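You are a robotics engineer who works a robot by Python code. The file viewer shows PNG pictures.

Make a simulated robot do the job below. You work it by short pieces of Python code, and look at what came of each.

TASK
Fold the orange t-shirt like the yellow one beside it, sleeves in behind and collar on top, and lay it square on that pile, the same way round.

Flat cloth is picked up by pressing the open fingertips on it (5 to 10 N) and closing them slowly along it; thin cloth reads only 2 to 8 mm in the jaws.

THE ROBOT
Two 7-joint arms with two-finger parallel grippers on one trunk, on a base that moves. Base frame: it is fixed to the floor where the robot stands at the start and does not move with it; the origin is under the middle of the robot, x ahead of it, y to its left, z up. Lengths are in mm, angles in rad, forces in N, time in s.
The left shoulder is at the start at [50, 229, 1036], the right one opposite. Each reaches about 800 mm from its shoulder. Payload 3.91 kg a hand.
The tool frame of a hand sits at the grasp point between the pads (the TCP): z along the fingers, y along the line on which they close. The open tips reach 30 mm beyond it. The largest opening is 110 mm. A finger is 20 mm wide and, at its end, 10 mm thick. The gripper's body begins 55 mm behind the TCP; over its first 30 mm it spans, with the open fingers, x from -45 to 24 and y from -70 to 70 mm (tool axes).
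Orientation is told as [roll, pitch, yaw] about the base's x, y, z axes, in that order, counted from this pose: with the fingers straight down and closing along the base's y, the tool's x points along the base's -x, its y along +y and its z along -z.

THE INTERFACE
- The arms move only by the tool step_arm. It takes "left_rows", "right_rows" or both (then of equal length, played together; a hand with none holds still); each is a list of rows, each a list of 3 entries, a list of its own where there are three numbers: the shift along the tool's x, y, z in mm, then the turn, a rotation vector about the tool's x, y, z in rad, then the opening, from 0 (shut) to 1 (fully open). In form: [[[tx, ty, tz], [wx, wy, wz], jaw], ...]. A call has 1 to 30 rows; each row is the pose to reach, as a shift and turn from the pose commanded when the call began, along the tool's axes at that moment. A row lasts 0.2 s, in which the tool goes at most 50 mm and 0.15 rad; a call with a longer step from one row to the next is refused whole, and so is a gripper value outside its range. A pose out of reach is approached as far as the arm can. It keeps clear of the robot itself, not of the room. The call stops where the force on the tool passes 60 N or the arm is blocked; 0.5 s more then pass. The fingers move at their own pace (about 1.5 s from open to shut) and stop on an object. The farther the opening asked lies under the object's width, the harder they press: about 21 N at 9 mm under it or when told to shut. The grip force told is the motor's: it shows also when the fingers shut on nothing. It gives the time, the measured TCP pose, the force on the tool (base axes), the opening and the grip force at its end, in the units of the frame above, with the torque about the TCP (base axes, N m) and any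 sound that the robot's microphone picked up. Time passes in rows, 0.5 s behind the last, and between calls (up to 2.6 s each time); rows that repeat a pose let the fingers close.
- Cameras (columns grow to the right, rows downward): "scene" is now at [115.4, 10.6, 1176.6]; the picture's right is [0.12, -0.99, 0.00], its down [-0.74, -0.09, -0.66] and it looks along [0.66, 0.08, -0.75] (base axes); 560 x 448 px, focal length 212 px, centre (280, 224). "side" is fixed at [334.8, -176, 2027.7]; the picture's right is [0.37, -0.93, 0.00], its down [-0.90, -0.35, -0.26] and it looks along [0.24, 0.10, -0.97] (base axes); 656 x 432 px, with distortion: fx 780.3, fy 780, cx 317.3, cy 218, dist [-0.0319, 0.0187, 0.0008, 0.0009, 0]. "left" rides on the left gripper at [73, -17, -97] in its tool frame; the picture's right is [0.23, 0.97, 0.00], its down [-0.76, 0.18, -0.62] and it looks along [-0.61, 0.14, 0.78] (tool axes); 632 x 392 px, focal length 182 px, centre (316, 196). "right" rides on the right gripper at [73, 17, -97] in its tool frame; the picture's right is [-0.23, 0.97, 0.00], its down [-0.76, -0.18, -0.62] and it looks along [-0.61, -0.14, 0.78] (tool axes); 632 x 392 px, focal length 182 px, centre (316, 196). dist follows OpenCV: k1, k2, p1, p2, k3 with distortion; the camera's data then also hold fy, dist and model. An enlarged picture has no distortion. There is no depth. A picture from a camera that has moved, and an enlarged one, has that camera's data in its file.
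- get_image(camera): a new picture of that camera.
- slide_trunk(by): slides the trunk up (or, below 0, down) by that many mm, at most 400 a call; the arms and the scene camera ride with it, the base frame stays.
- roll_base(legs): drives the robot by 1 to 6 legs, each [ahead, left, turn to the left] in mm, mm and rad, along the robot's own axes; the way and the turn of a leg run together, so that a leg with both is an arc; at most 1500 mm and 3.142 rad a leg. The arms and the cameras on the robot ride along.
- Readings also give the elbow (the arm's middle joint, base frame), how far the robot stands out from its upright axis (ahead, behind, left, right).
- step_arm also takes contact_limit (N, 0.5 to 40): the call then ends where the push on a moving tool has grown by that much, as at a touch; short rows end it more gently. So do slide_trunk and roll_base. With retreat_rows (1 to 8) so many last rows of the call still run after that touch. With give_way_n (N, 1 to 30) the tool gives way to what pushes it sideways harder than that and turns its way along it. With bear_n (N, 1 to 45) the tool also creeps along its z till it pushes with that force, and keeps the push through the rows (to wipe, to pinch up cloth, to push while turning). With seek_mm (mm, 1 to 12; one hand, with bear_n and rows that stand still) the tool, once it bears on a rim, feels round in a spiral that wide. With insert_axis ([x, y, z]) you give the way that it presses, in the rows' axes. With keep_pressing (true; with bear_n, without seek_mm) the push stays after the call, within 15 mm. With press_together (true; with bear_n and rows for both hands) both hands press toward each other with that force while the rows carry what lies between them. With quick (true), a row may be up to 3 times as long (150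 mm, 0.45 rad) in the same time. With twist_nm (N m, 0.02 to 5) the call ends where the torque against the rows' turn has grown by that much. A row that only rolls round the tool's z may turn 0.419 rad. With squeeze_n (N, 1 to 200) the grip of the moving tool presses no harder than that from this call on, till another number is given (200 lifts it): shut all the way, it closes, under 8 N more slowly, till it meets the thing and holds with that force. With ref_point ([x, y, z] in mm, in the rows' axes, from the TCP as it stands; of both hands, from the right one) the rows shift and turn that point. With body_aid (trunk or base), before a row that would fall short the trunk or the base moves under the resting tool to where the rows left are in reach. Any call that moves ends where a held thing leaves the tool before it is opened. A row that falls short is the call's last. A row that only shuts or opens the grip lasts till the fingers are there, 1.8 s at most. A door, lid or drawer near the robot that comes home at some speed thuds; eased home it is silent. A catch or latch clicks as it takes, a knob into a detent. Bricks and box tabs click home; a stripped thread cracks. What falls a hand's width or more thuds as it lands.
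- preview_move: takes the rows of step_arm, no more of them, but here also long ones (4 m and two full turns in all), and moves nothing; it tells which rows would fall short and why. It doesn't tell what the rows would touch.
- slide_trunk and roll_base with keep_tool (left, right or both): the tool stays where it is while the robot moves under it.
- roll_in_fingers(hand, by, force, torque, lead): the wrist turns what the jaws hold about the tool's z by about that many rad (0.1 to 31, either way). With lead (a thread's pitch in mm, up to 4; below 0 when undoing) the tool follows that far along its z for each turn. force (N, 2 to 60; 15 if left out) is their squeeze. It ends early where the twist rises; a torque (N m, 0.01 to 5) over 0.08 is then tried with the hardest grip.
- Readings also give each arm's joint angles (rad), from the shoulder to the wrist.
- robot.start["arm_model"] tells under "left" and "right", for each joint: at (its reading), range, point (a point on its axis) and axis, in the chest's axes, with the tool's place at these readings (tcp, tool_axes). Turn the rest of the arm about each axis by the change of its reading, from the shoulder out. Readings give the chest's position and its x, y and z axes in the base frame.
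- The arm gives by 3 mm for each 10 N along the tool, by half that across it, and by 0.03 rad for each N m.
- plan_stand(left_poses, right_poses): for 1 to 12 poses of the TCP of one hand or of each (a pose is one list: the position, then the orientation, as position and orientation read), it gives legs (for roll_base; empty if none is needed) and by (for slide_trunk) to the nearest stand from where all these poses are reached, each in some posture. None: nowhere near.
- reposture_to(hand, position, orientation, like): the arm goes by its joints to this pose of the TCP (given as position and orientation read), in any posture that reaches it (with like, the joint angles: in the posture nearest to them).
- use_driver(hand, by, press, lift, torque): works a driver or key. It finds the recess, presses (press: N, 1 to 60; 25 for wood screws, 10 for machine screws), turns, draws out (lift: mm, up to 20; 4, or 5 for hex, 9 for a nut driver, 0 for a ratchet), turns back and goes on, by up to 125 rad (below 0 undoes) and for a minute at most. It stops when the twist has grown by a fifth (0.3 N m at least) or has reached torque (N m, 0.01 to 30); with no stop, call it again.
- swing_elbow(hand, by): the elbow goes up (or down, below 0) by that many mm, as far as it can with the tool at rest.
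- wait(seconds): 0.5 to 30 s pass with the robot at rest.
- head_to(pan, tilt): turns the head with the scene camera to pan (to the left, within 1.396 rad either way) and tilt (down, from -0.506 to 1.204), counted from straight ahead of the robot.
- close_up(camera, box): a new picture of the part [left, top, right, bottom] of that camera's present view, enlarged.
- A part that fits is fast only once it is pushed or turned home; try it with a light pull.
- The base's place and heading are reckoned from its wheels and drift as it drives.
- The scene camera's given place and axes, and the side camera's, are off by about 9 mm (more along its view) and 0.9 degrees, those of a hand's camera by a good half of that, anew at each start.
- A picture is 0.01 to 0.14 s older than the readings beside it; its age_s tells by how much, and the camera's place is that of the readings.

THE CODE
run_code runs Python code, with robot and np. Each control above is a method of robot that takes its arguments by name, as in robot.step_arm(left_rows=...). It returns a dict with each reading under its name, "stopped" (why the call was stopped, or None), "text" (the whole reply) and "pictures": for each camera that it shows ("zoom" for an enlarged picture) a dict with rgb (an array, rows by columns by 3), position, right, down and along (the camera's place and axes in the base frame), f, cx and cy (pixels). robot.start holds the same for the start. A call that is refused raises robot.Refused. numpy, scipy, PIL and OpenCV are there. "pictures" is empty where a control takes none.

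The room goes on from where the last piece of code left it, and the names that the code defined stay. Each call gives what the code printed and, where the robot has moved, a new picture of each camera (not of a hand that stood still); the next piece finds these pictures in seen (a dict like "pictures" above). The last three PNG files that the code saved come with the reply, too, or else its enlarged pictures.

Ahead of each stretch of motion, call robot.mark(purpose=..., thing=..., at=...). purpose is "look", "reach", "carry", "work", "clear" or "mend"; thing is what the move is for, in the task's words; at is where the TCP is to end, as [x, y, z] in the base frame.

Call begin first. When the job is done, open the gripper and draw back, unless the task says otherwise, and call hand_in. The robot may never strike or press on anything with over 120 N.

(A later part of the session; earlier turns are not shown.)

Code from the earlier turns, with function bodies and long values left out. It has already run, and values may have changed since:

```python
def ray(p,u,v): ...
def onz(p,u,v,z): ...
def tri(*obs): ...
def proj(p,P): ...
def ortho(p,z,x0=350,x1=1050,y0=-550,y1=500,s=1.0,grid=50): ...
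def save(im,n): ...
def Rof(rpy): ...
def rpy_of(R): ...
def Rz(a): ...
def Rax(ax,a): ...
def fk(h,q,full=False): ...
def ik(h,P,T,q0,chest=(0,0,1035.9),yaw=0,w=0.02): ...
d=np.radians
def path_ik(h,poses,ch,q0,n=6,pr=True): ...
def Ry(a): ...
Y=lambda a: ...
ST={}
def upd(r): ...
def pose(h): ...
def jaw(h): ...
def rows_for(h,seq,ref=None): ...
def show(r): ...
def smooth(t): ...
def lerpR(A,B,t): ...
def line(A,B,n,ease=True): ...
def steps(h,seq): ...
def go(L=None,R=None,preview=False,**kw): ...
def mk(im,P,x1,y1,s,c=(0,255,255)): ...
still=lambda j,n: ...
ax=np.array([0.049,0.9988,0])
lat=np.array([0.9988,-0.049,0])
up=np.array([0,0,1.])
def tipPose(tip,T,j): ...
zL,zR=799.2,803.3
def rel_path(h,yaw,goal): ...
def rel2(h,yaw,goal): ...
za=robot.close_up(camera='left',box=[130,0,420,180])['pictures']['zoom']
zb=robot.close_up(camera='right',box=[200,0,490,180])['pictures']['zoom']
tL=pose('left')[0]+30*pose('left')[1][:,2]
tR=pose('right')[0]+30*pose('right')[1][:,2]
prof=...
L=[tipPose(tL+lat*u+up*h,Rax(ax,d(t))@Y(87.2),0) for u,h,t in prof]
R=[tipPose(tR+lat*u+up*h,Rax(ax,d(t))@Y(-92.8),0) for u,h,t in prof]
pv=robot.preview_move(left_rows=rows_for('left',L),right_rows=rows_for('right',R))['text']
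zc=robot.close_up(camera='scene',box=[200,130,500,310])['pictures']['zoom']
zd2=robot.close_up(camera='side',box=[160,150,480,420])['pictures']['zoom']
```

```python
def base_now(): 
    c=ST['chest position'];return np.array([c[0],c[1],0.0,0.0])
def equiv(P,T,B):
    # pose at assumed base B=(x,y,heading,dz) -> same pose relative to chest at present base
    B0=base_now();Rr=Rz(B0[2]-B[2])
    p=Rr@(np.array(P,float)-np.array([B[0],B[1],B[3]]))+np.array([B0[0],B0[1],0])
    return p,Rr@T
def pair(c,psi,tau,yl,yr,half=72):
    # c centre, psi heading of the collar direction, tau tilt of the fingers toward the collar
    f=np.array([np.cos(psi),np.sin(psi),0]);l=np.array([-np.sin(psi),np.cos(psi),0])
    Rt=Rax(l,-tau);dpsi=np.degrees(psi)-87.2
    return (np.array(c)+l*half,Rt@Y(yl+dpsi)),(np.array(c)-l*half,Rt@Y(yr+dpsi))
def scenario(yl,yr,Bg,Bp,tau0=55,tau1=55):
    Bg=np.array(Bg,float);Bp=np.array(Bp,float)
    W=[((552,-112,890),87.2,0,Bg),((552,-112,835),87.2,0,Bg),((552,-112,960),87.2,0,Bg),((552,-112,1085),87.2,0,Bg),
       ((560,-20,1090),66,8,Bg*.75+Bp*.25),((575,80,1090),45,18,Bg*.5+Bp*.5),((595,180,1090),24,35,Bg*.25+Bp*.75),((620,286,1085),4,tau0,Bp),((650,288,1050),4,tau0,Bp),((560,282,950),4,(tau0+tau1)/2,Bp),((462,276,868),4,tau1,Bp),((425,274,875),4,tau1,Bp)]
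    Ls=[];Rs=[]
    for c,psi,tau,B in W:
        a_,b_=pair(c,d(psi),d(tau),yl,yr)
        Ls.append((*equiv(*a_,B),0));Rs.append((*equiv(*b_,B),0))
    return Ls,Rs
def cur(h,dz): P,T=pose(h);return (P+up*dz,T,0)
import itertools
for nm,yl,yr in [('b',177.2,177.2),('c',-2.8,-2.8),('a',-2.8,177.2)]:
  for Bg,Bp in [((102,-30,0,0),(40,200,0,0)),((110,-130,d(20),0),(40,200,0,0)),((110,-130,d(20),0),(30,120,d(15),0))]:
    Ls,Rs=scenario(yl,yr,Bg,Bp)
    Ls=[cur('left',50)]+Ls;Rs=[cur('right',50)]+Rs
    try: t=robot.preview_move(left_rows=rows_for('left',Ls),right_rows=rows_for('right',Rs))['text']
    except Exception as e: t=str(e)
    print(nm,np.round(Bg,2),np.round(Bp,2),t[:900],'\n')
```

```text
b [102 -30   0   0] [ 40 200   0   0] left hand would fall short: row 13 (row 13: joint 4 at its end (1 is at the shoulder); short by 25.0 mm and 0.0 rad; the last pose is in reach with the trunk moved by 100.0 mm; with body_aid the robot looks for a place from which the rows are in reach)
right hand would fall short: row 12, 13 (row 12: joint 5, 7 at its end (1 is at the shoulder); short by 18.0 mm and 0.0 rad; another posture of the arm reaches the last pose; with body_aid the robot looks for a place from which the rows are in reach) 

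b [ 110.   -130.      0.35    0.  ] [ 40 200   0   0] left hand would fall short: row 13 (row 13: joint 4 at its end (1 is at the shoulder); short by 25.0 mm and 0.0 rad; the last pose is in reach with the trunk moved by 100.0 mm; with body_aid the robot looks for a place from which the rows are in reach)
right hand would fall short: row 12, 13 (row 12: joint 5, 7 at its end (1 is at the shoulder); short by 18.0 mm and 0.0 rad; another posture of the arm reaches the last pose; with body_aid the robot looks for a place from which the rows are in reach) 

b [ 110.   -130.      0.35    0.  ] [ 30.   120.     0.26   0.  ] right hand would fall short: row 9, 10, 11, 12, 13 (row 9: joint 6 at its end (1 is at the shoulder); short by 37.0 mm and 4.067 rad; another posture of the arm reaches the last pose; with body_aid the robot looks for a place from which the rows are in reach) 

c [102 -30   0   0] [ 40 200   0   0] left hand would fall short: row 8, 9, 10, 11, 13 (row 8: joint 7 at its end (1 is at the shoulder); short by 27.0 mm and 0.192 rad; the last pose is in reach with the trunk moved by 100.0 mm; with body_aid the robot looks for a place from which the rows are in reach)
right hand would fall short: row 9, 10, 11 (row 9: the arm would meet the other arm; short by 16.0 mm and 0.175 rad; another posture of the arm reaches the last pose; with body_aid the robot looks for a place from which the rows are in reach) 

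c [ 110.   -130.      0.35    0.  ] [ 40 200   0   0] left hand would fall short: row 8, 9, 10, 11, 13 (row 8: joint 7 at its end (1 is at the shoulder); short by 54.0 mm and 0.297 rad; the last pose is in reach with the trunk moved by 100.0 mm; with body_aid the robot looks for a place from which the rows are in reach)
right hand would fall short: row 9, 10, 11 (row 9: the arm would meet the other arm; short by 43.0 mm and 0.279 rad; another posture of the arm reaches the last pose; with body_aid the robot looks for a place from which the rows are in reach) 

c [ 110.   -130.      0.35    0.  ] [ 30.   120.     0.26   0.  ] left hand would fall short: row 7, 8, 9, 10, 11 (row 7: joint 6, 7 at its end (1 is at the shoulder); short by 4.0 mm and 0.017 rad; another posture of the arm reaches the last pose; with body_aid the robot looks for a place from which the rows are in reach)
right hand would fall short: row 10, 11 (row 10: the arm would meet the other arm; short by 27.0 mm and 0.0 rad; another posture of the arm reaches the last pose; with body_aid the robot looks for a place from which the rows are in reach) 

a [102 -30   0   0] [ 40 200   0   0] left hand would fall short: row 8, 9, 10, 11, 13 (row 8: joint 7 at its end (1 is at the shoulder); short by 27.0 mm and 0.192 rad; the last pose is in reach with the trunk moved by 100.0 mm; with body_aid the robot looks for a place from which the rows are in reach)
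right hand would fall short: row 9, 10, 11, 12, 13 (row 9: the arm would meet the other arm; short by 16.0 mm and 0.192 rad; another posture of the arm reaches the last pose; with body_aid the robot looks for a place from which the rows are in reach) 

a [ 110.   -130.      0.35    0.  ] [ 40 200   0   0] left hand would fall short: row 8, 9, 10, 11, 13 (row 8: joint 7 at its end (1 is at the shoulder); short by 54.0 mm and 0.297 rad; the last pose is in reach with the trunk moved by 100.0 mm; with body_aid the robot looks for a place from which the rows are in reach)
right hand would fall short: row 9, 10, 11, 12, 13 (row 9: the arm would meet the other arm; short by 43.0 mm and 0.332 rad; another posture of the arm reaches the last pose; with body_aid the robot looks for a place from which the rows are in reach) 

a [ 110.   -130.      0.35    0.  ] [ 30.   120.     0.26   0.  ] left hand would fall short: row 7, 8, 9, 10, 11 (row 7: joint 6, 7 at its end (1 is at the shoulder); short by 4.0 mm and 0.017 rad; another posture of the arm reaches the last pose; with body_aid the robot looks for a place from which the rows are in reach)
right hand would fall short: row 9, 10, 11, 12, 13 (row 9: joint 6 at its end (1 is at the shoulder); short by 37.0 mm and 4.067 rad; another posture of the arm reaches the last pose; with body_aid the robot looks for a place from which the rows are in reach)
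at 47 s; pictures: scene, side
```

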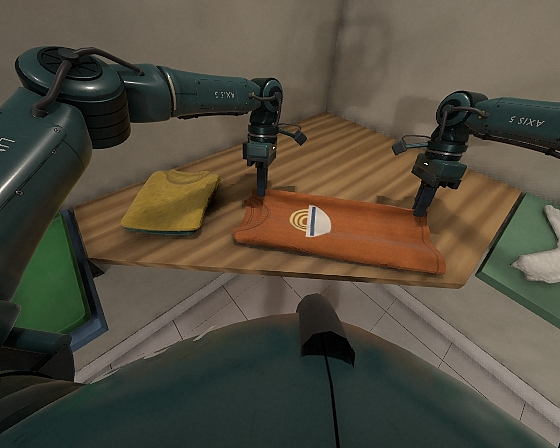

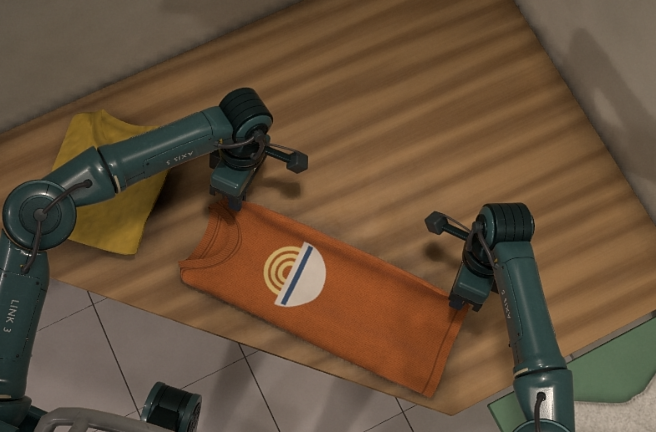

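```python
import re
def short(t): return ' | '.join(re.sub(r'; (another posture|the last pose|with body_aid).*','',l).replace('(1 is at the shoulder)','') for l in t.split('\n'))
for Bp in [(20,200,0,0),(20,260,0,0),(20,260,d(-12),0),(20,200,0,80),(20,260,0,80),(0,230,0,-60)]:
  for t0,t1 in [(50,50),(50,35)]:
    Ls,Rs=scenario(177.2,177.2,(102,-30,0,0),Bp,t0,t1)
    Ls=[cur('left',50)]+Ls;Rs=[cur('right',50)]+Rs
    try: t=robot.preview_move(left_rows=rows_for('left',Ls),right_rows=rows_for('right',Rs))['text']
    except Exception as e: t=str(e)
    print(np.round(Bp,2),t0,t1,short(t))
```

```text
[ 20 200   0   0] 50 50 every row is in reach
[ 20 200   0   0] 50 35 every row is in reach
[ 20 260   0   0] 50 50 every row is in reach
[ 20 260   0   0] 50 35 every row is in reach
[ 2.0e+01  2.6e+02 -2.1e-01  0.0e+00] 50 50 left hand would fall short: row 13 (row 13: joint 4 at its end ; short by 17.0 mm and 0.0 rad
[ 2.0e+01  2.6e+02 -2.1e-01  0.0e+00] 50 35 every row is in reach
[ 20 200   0  80] 50 50 right hand would fall short: row 12, 13 (row 12: joint 5, 7 at its end ; short by 34.0 mm and 0.017 rad
[ 20 200   0  80] 50 35 every row is in reach
[ 20 260   0  80] 50 50 right hand would fall short: row 12, 13 (row 12: joint 5, 7 at its end ; short by 23.0 mm and 0.017 rad
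[ 20 260   0  80] 50 35 every row is in reach
[  0 230   0 -60] 50 50 every row is in reach
[  0 230   0 -60] 50 35 every row is in reach
at 47 s; pictures: scene, side
```

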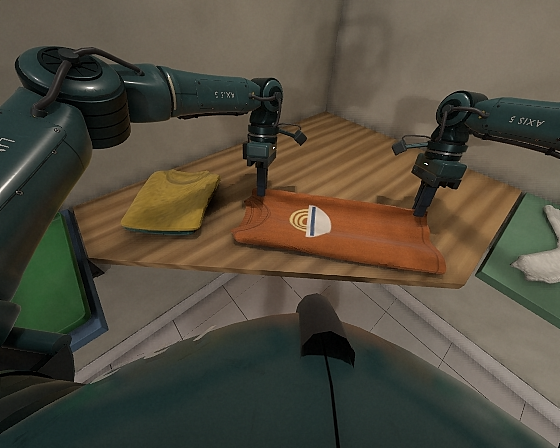

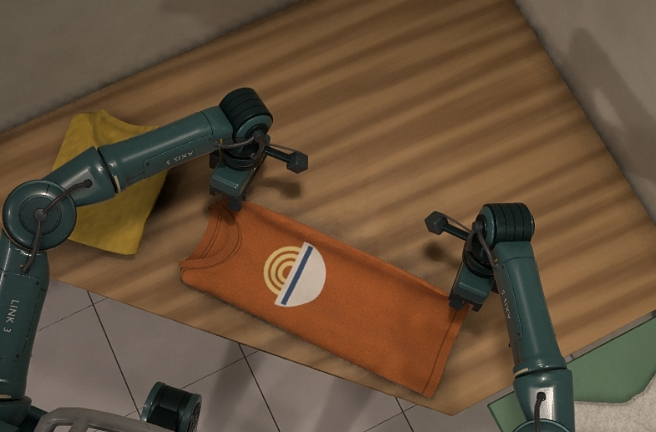

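```python
prof=[(153,15,20,0),(158,12,20,0),(160,11,20,0),(162,12,20,.13),(165,14,20,.2),(167,17,19,.23),(169,26,16,.25),(170,42,12,.3),(166,62,6,.36),(158,78,0,.42)]
L=[tipPose(tL+lat*u+up*h,Rax(ax,d(t))@Y(87.2),j) for u,h,t,j in prof];R=[tipPose(tR+lat*u+up*h,Rax(ax,d(t))@Y(-92.8),j) for u,h,t,j in prof]
pv=robot.preview_move(left_rows=rows_for('left',L),right_rows=rows_for('right',R))['text'];print(pv,steps('left',L),steps('right',R))
if 'every row is in reach' in pv:
    robot.mark(purpose='work',thing='set the far fold of the orange t-shirt down and let go',at=L[2][0].round().tolist())
    r=go(L,R)
    zc=robot.close_up(camera='scene',box=[200,130,500,310])['pictures']['zoom']
    zd2=robot.close_up(camera='side',box=[160,150,480,420])['pictures']['zoom']
    save(zc['rgb'],'o1.png');save(ortho(zd2,812,400,720,-400,200,1.6),'o2.png')
```

```text
every row is in reach [21.687  0.105] [21.687  0.105]
stopped None
clock: 49.3
left_position: [629.8, 74.9, 906.7]
left_orientation: [-0.002, -0.005, 1.522]
left_force: [0.2, -0.2, -0.6]
left_wrist_torque: [0.02, 0.02, 0.01]
left_grip_width: 46.2
left_finger_force: 0.0
left_joint angles: [2.002, 0.347, -2.051, 1.372, -1.107, 1.361, -0.745]
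left_elbow: [426.1, 289.2, 1151.2]
right_position: [609.8, -302.8, 911.3]
right_orientation: [0.0, -0.005, -1.621]
right_force: [0.1, 0.1, 0.1]
right_wrist_torque: [-0.01, 0.01, -0.02]
right_grip_width: 46.2
right_finger_force: 0.0
right_joint angles: [1.998, 0.812, -1.988, 1.548, -1.283, 1.485, -0.857]
right_elbow: [362.1, -471.0, 1121.9]
left joints allow a turn about the tool's z of: [2.269, -4.014]
right joints allow a turn about the tool's z of: [4.014, -2.094]
trunk travel left (down, up): [-256.0, 247.0]
robot x, y, heading: [102.1, -33.2, 0.007]
chest position: [102.2, -29.7, 1035.6]
at 49 s; pictures: scene, right, left, side, o1.png, o2.png
```

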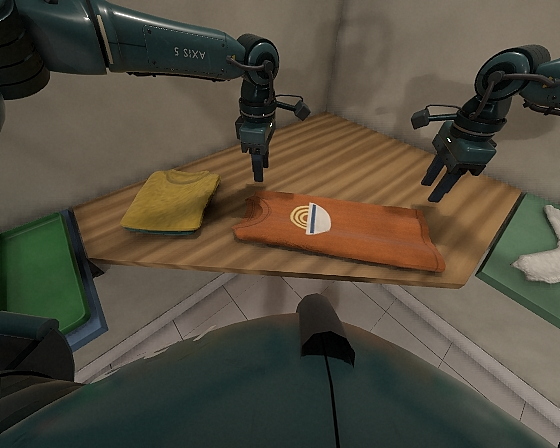

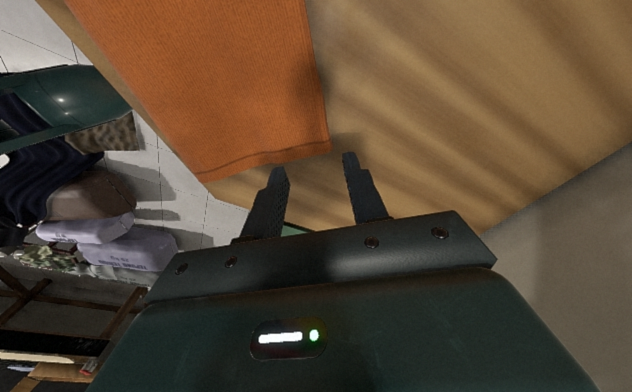

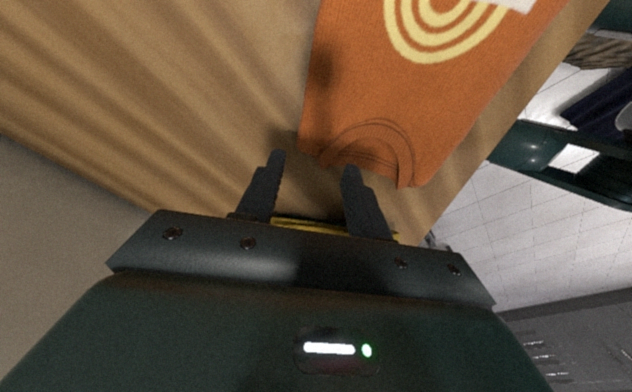

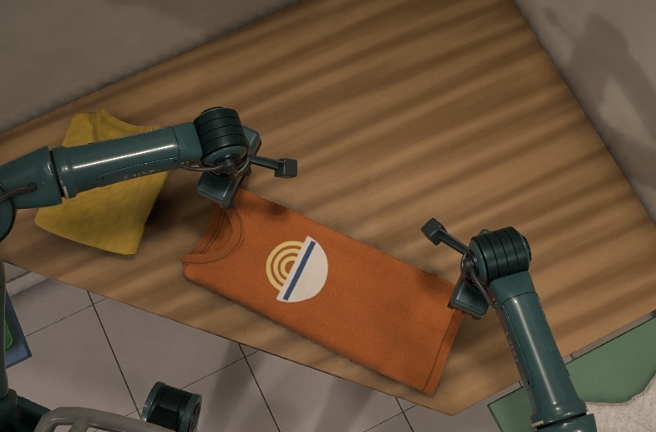

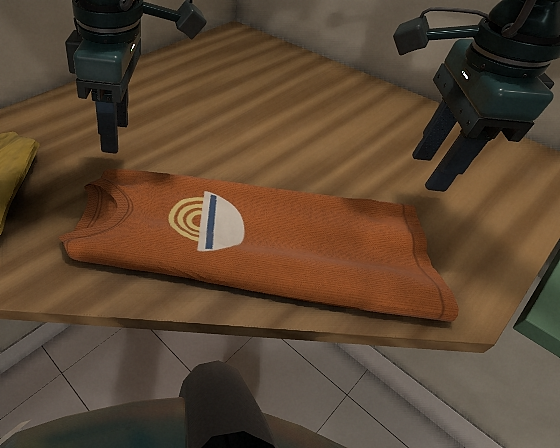

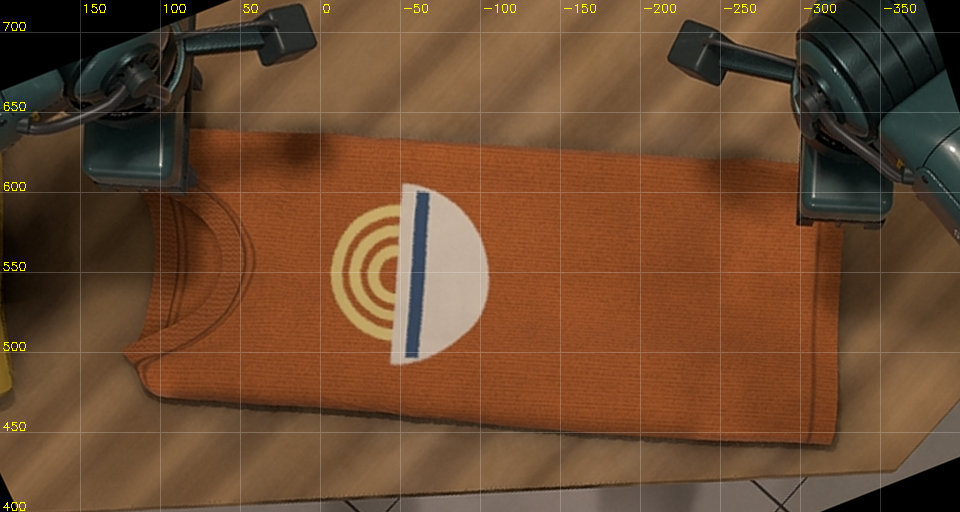

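```python
S6=dict(seen)
i1=ortho(S6['left'],810,420,700,-100,200,2);i2=ortho(S6['right'],814,420,700,-420,-150,2)
save(np.hstack([i1,i2]),'o1.png')
cmid=np.array([548,-110.5,0])
HL=cmid-lat*70+up*868;HR=cmid+lat*70+up*872
JW=.56
def arc(h,G,Tg,n,j1,bulge=np.zeros(3),rs=1.0):
    P,T=pose(h);j0=jaw(h);s=[]
    for t in np.linspace(0,1,n+1)[1:]:
        e=0.5*t+0.5*smooth(t)
        s.append((P*(1-e)+np.array(G)*e+bulge*4*e*(1-e),lerpR(T,Tg,min(1,e*rs)),j0+(j1-j0)*min(1,3*t)))
    return s
L=arc('left',HL,Y(177.2),15,JW,np.array([-25,15,10.]));R=arc('right',HR,Y(177.2),15,JW,np.array([10,-15,10.]))
pv=robot.preview_move(left_rows=rows_for('left',L),right_rows=rows_for('right',R))['text'];print(pv,steps('left',L),steps('right',R))
```

```text
every row is in reach [19.998  0.131] [17.142  0.131]
at 49 s; pictures: scene, side, o1.png
```

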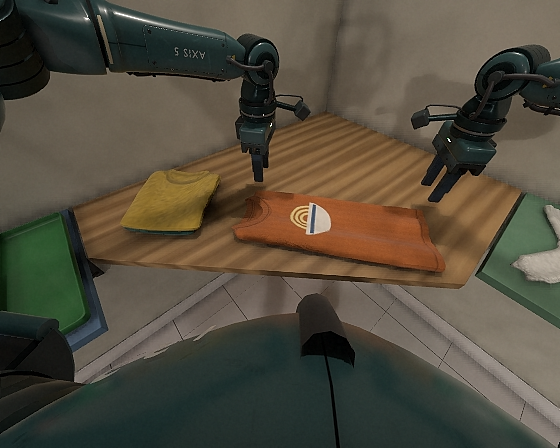

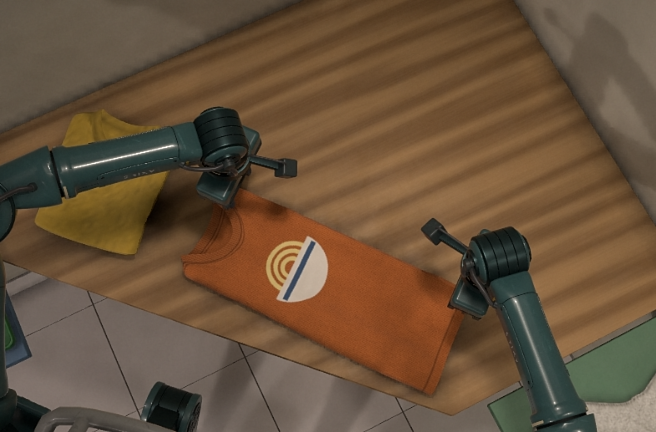

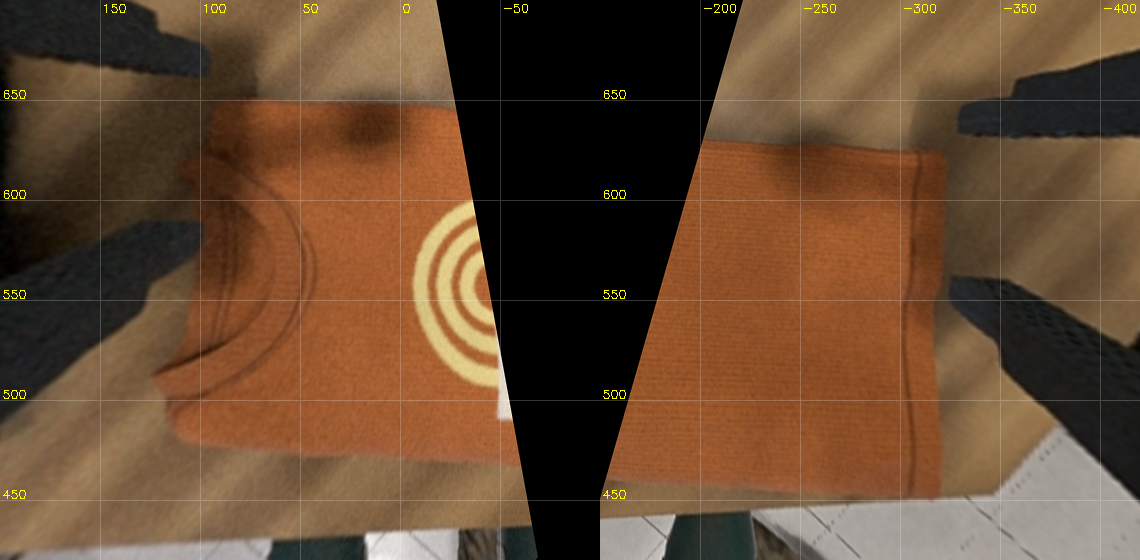

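```python
robot.mark(purpose='reach',thing='orange t-shirt, both edges at half length',at=[478,-107,833])
r=go(L,R)
S7=dict(seen)
i1=ortho(S7['left'],810,400,700,-260,40,2);i2=ortho(S7['right'],814,400,700,-260,40,2)
for im in (i1,i2): mk(im,HL,700,40,2,(0,255,0));mk(im,HR,700,40,2,(0,255,0))
save(np.hstack([i1,i2]),'o1.png')
```

```text
stopped None
clock: 52.7
left_position: [477.6, -107.2, 869.4]
left_orientation: [0.002, -0.002, 3.091]
left_force: [-0.2, -0.1, 0.2]
left_wrist_torque: [0.01, -0.01, 0.0]
left_grip_width: 61.4
left_finger_force: 0.1
left_joint angles: [2.217, -0.133, -2.157, 1.628, -0.829, 0.997, 1.279]
left_elbow: [401.9, 142.2, 1211.1]
right_position: [618.5, -114.3, 872.4]
right_orientation: [0.004, -0.004, 3.093]
right_force: [0.0, -0.1, -0.1]
right_wrist_torque: [0.01, -0.01, -0.01]
right_grip_width: 61.4
right_finger_force: 0.1
right_joint angles: [1.958, 0.312, -2.077, 1.414, -1.129, 1.285, 0.991]
right_elbow: [434.0, -337.0, 1140.0]
left joints allow a turn about the tool's z of: [4.538, -1.745]
right joints allow a turn about the tool's z of: [2.269, -4.014]
trunk travel left (down, up): [-256.0, 247.0]
robot x, y, heading: [102.1, -33.2, 0.007]
chest position: [101.9, -29.9, 1036.1]
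at 53 s; pictures: scene, right, left, side, o1.png
```

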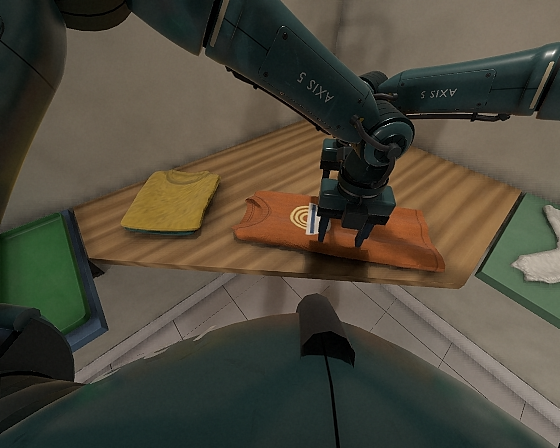

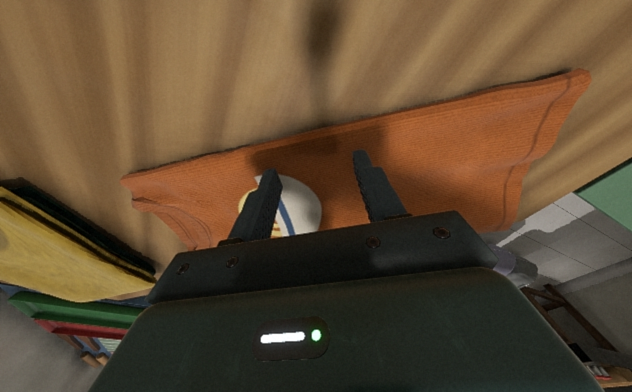

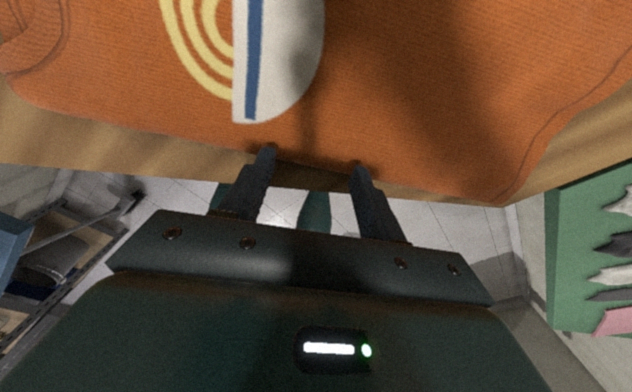

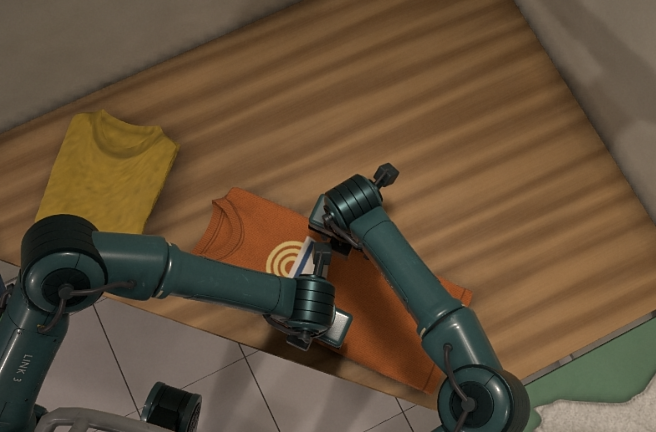

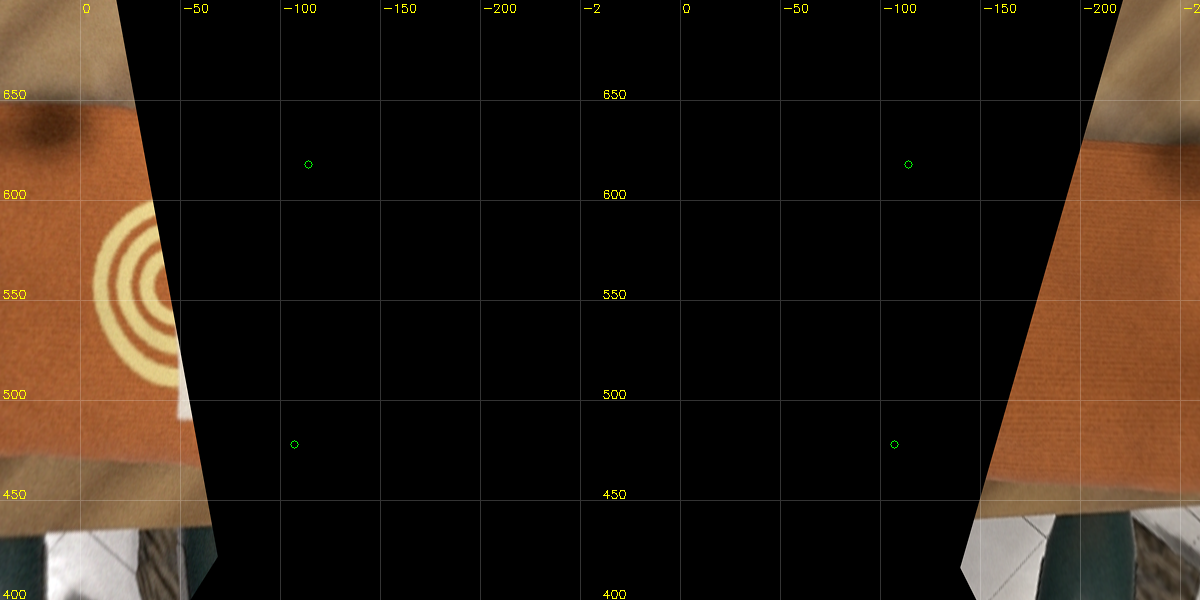

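```python
S7=dict(seen)
i1=ortho(S7['left'],808,400,700,-360,140,2);i2=ortho(S7['right'],812,400,700,-360,140,2)
for im in (i1,i2): mk(im,HL,700,140,2,(0,255,0));mk(im,HR,700,140,2,(0,255,0))
save(i1,'o1.png');save(i2,'o2.png')
```

```text
at 53 s; pictures: o1.png, o2.png
```

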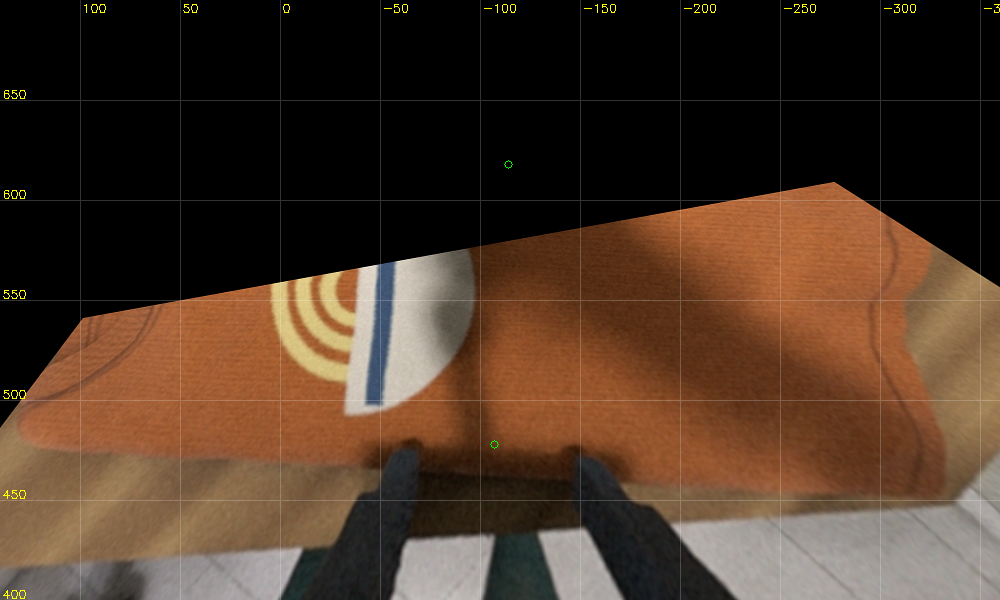

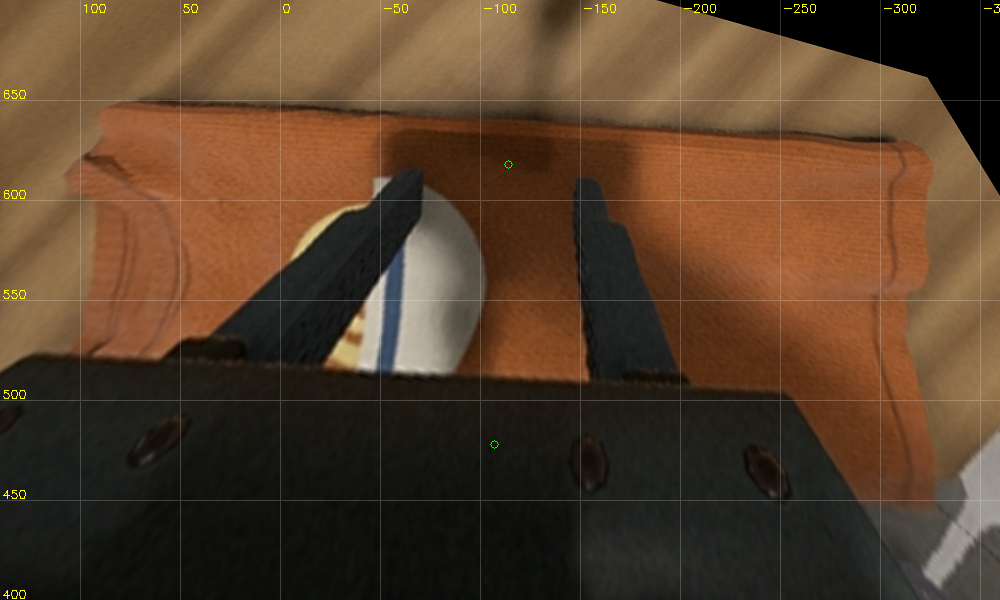

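```python
gL=np.array([480,-106.5,836.]);gR=np.array([621,-114,840.])
L=line((*pose('left'),JW),(gL,Y(177.2),JW),4);R=line((*pose('right'),JW),(gR,Y(177.2),JW),4)
r=upd(robot.step_arm(left_rows=rows_for('left',L),right_rows=rows_for('right',R)));print(r['stopped'],r['left_position'],r['right_position'],r['left_force'],r['right_force'],r['clock'])
robot.mark(purpose='work',thing='pinch the orange t-shirt at half length',at=[480,-106,831])
js=[JW]*4+[.50,.44,.38,.32,.26,.20,.14,.07,0]
rows=[[[0,0,0],[0,0,0],j] for j in js]
r=upd(robot.step_arm(left_rows=rows,right_rows=rows,bear_n=9));show(r)
zz=robot.close_up(camera='right',box=[220,80,420,220]);zz=robot.close_up(camera='left',box=[220,90,420,230]);zz=robot.close_up(camera='scene',box=[290,200,400,288])
```

```text
None [479.4, -106.0, 836.3] [620.4, -113.9, 840.0] [-0.1, -0.3, 0.4] [-0.1, 0.0, 0.4] 54.0
stopped None
clock: 57.4
left_position: [479.9, -106.5, 832.0]
left_orientation: [0.0, 0.006, 3.096]
left_force: [1.5, 0.6, 8.4]
left_mean force: [0.29, 0.22, 7.68]
left_wrist_torque: [0.09, -0.03, -0.02]
left_grip_width: 8.3
left_finger_force: 16.6
left_joint angles: [2.154, -0.171, -2.217, 1.623, -0.88, 0.92, 1.309]
left_elbow: [411.0, 130.8, 1193.0]
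right_position: [620.9, -113.8, 835.8]
right_orientation: [-0.009, 0.007, 3.091]
right_force: [-0.8, -1.1, 9.4]
right_mean force: [-0.59, -0.36, 7.9]
right_wrist_torque: [-0.06, 0.02, -0.01]
right_grip_width: 7.8
right_finger_force: 14.7
right_joint angles: [1.892, 0.309, -2.1, 1.414, -1.178, 1.21, 1.002]
right_elbow: [439.8, -335.9, 1120.9]
left joints allow a turn about the tool's z of: [4.538, -1.396]
right joints allow a turn about the tool's z of: [2.094, -4.014]
trunk travel left (down, up): [-256.0, 247.0]
robot x, y, heading: [102.1, -33.2, 0.007]
chest position: [100.9, -29.5, 1036.3]
at 58 s; pictures: scene, right, left, side, 108_zoom.png, 109_zoom.png, 110_zoom.png
```

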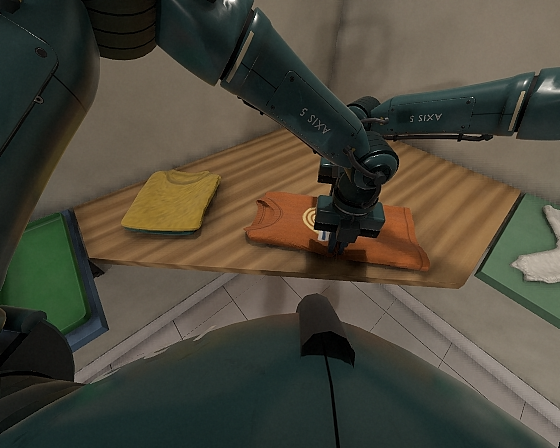

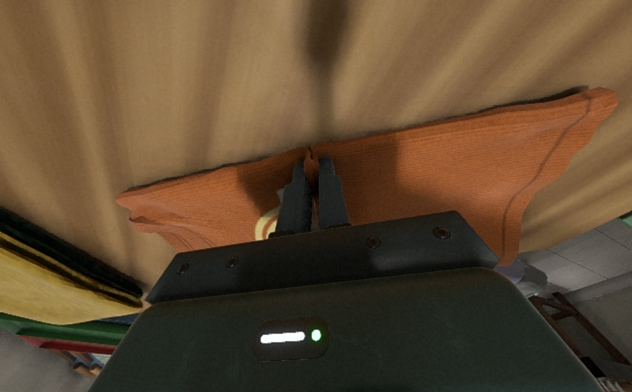

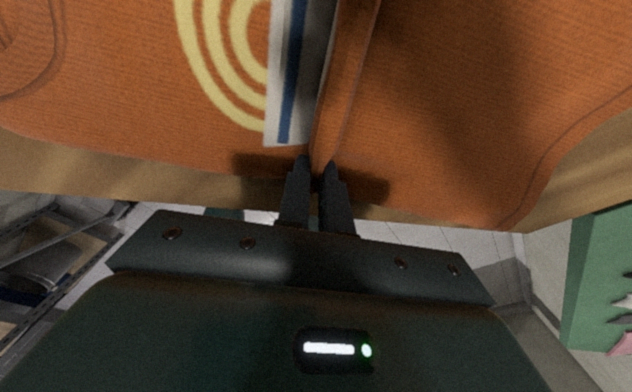

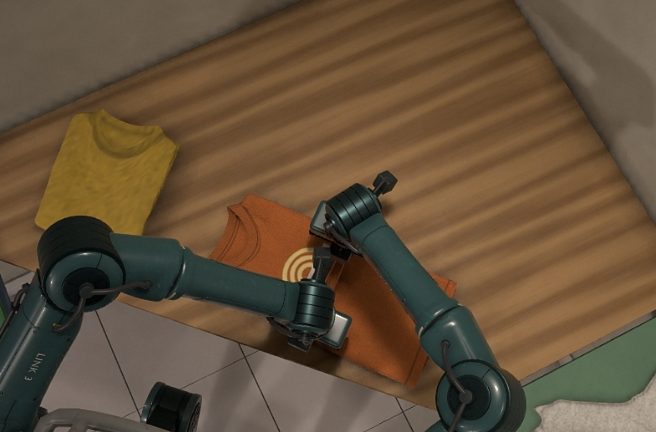

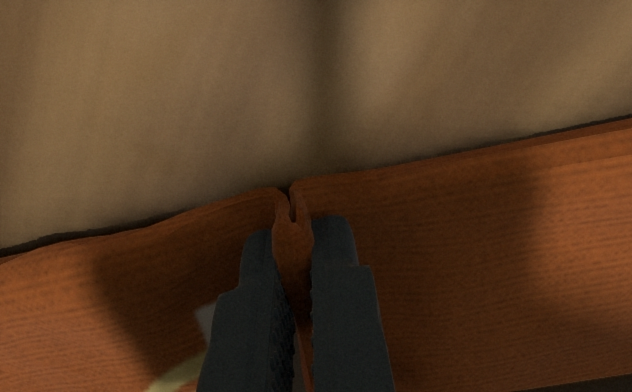

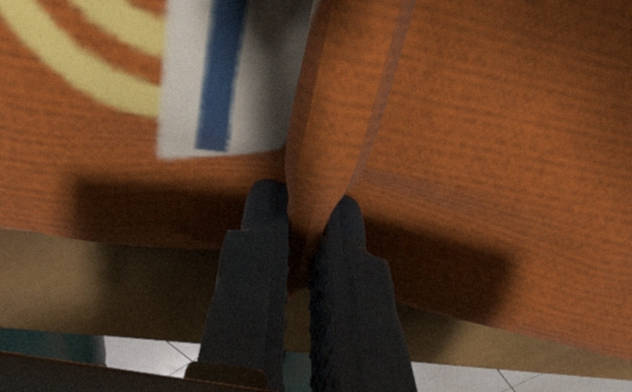

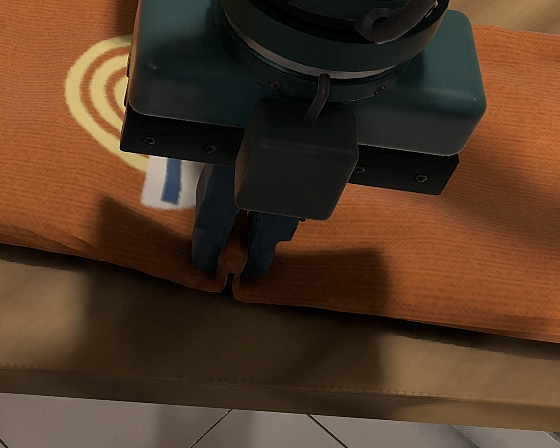

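```python
PL,TL=pose('left');PR,TR=pose('right')
hs=[2,8,20,38,60,84,108,132,156,180,203,224,242,255,262]
L=[(PL+up*h-lat*min(1,h/50),Y(177.2),0) for h in hs];R=[(PR+up*h+lat*min(1,h/50),Y(177.2),0) for h in hs]
pv=robot.preview_move(left_rows=rows_for('left',L),right_rows=rows_for('right',R))['text'];print(pv,steps('left',L),steps('right',R))
if 'every row is in reach' in pv:
    robot.mark(purpose='work',thing='lift the orange t-shirt so that it folds in half',at=L[-1][0].round().tolist())
    r=go(L,R)
    zc=robot.close_up(camera='scene',box=[240,60,480,290])['pictures']['zoom']
```

```text
every row is in reach [2.4e+01 7.0e-03] [2.4e+01 1.2e-02]
stopped None
clock: 61.7
left_position: [480.5, -105.8, 1089.1]
left_orientation: [0.002, -0.005, 3.084]
left_force: [0.5, 0.0, -0.6]
left_wrist_torque: [0.0, -0.04, -0.02]
left_grip_width: 8.1
left_finger_force: 16.5
left_joint angles: [2.457, -0.049, -1.913, 1.292, -0.618, 1.546, 1.107]
left_elbow: [351.9, 165.9, 1271.1]
right_position: [622.7, -113.0, 1093.0]
right_orientation: [0.004, -0.005, 3.093]
right_force: [-0.7, 0.3, -0.3]
right_wrist_torque: [-0.01, -0.02, -0.02]
right_grip_width: 7.6
right_finger_force: 14.4
right_joint angles: [2.217, 0.204, -1.904, 1.016, -0.941, 1.765, 0.815]
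right_elbow: [401.0, -303.0, 1215.0]
left joints allow a turn about the tool's z of: [4.363, -1.92]
right joints allow a turn about the tool's z of: [2.443, -3.84]
trunk travel left (down, up): [-256.0, 247.0]
robot x, y, heading: [102.1, -33.2, 0.007]
chest position: [101.7, -29.6, 1035.5]
at 62 s; pictures: scene, right, left, side, 114_zoom.png
```

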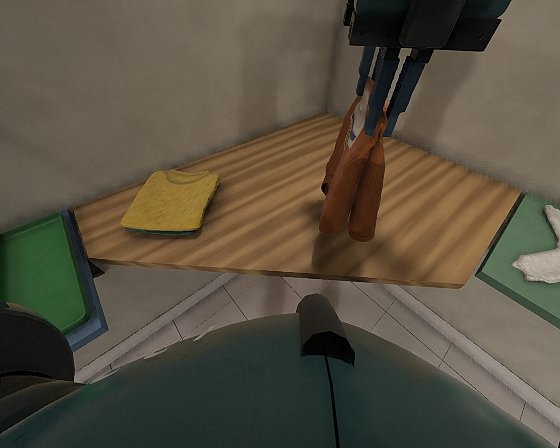

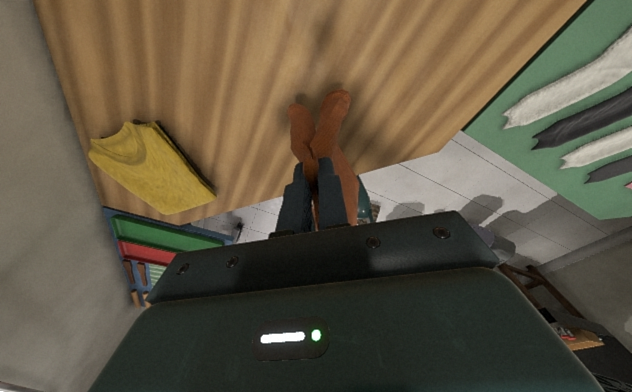

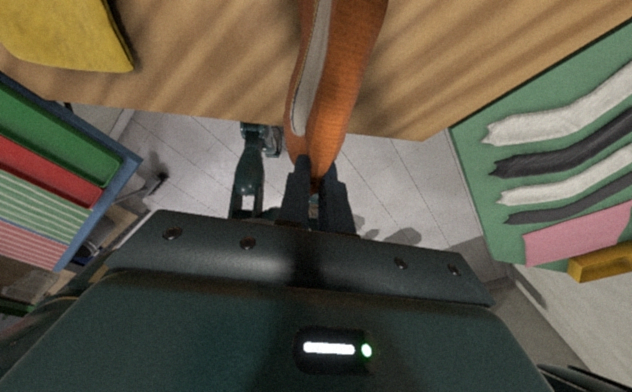

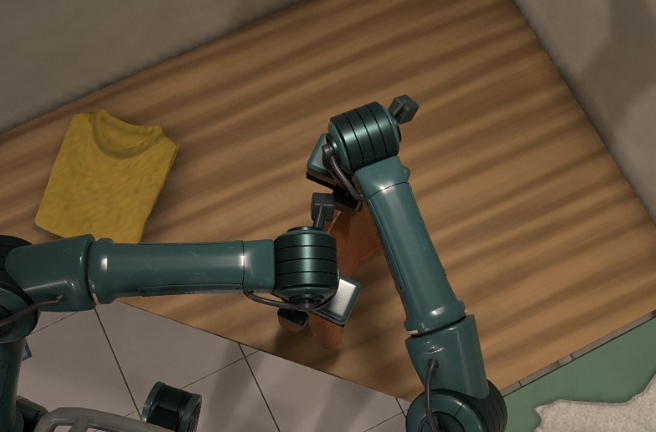

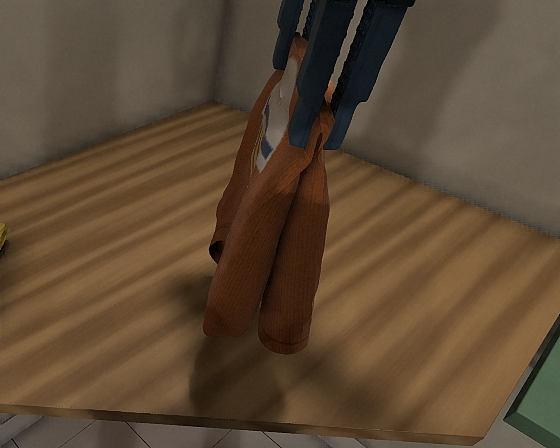

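```python
S8=dict(seen)
zz=robot.close_up(camera='left',box=[40,90,330,270])['pictures']['zoom']
print('foot',onz(S8['left'],163,178,0),onz(S7['left'],137,198,0),tri((S8['left'],163,178),(S7['left'],137,198)))
print('corner',tri((S8['left'],142,158),(S8['scene'],108,328)))
save(zz['rgb'],'o1.png');save(ortho(S8['left'],30,-500,700,-600,900,.6,100),'o2.png');save(ortho(S7['left'],30,-500,700,-600,900,.6,100),'o3.png')
```

```text
foot [-412.9561213   943.89140437    0.        ] [-4.44318899e+02  9.73666404e+02 -1.13686838e-13] (array([-301.8,  822.9,  137.6]), [1.3, 1.3])
corner (array([285.3, 282.1, 792.3]), [0.0, 0.0])
at 63 s; pictures: o1.png, o2.png, o3.png
```

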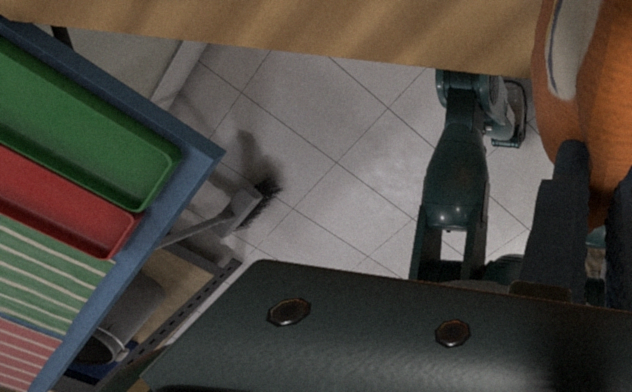

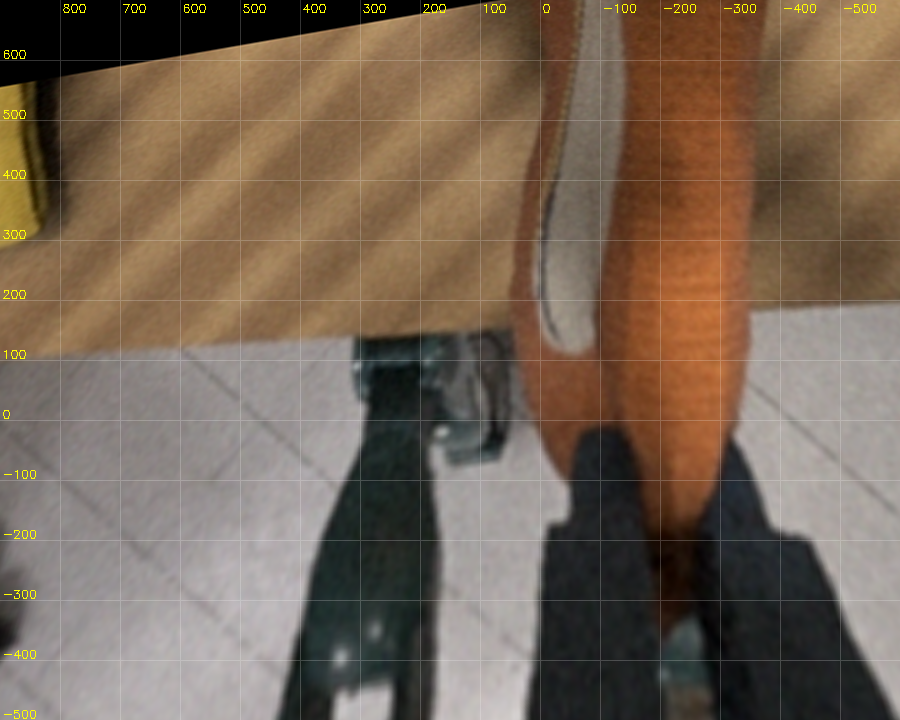

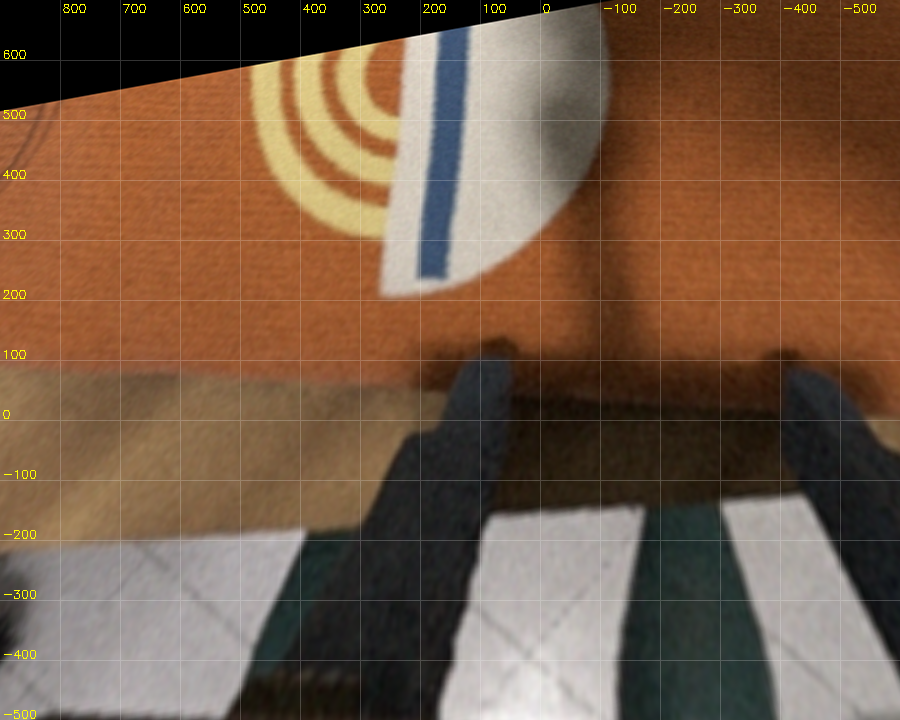

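```python
print(ST['clock'], ST['left_position'], ST['right_position'])
HALF=71.2
def pairtip(c,psi,tau,j=0,dz=3.5):
    l=np.array([-np.sin(psi),np.cos(psi),0]);T=Rax(l,-tau)@Y(177.2+np.degrees(psi)-87.2)
    c=np.array(c,float)
    return tipPose(c+l*HALF,T,j),tipPose(c-l*HALF+up*dz,T,j)
c0=np.array([551.6,-109.4,1059.3]);c1=np.array([702,53,1064.])
L=[];R=[]
for t in np.linspace(0,1,19)[1:]:
    e=0.25*t+0.75*smooth(t)
    a_,b_=pairtip(c0*(1-e)+c1*e,d(87.2+(4-87.2)*e),d(48)*smooth(np.clip((e-.2)/.8,0,1)));L.append(a_);R.append(b_)
print(steps('left',L),steps('right',R))
Bp=(20,200,0,0);L2=[];R2=[]
for x,z,tau in [(620,1064,48),(668,1055,48),(660,1030,48),(630,1000,48),(590,960,48),(550,920,48),(515,885,48),(485,856,48),(450,858,48),(430,890,40)]:
    a_,b_=pairtip((x,283+(x-660)*.07,z),d(4),d(tau))
    L2.append((*equiv(a_[0],a_[1],Bp),0));R2.append((*equiv(b_[0],b_[1],Bp),0))
print(robot.preview_move(left_rows=rows_for('left',L+L2),right_rows=rows_for('right',R+R2))['text'])
```

```text
61.7 [480.5, -105.8, 1089.1] [622.7, -113.0, 1093.0]
[21.662  0.16 ] [9.13 0.16]
right hand would fall short: row 28 (row 28: joint 6, 7 at its end (1 is at the shoulder); short by 14.0 mm and 0.052 rad; another posture of the arm reaches the last pose; with body_aid the robot looks for a place from which the rows are in reach)
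at 63 s; pictures: scene, side
```

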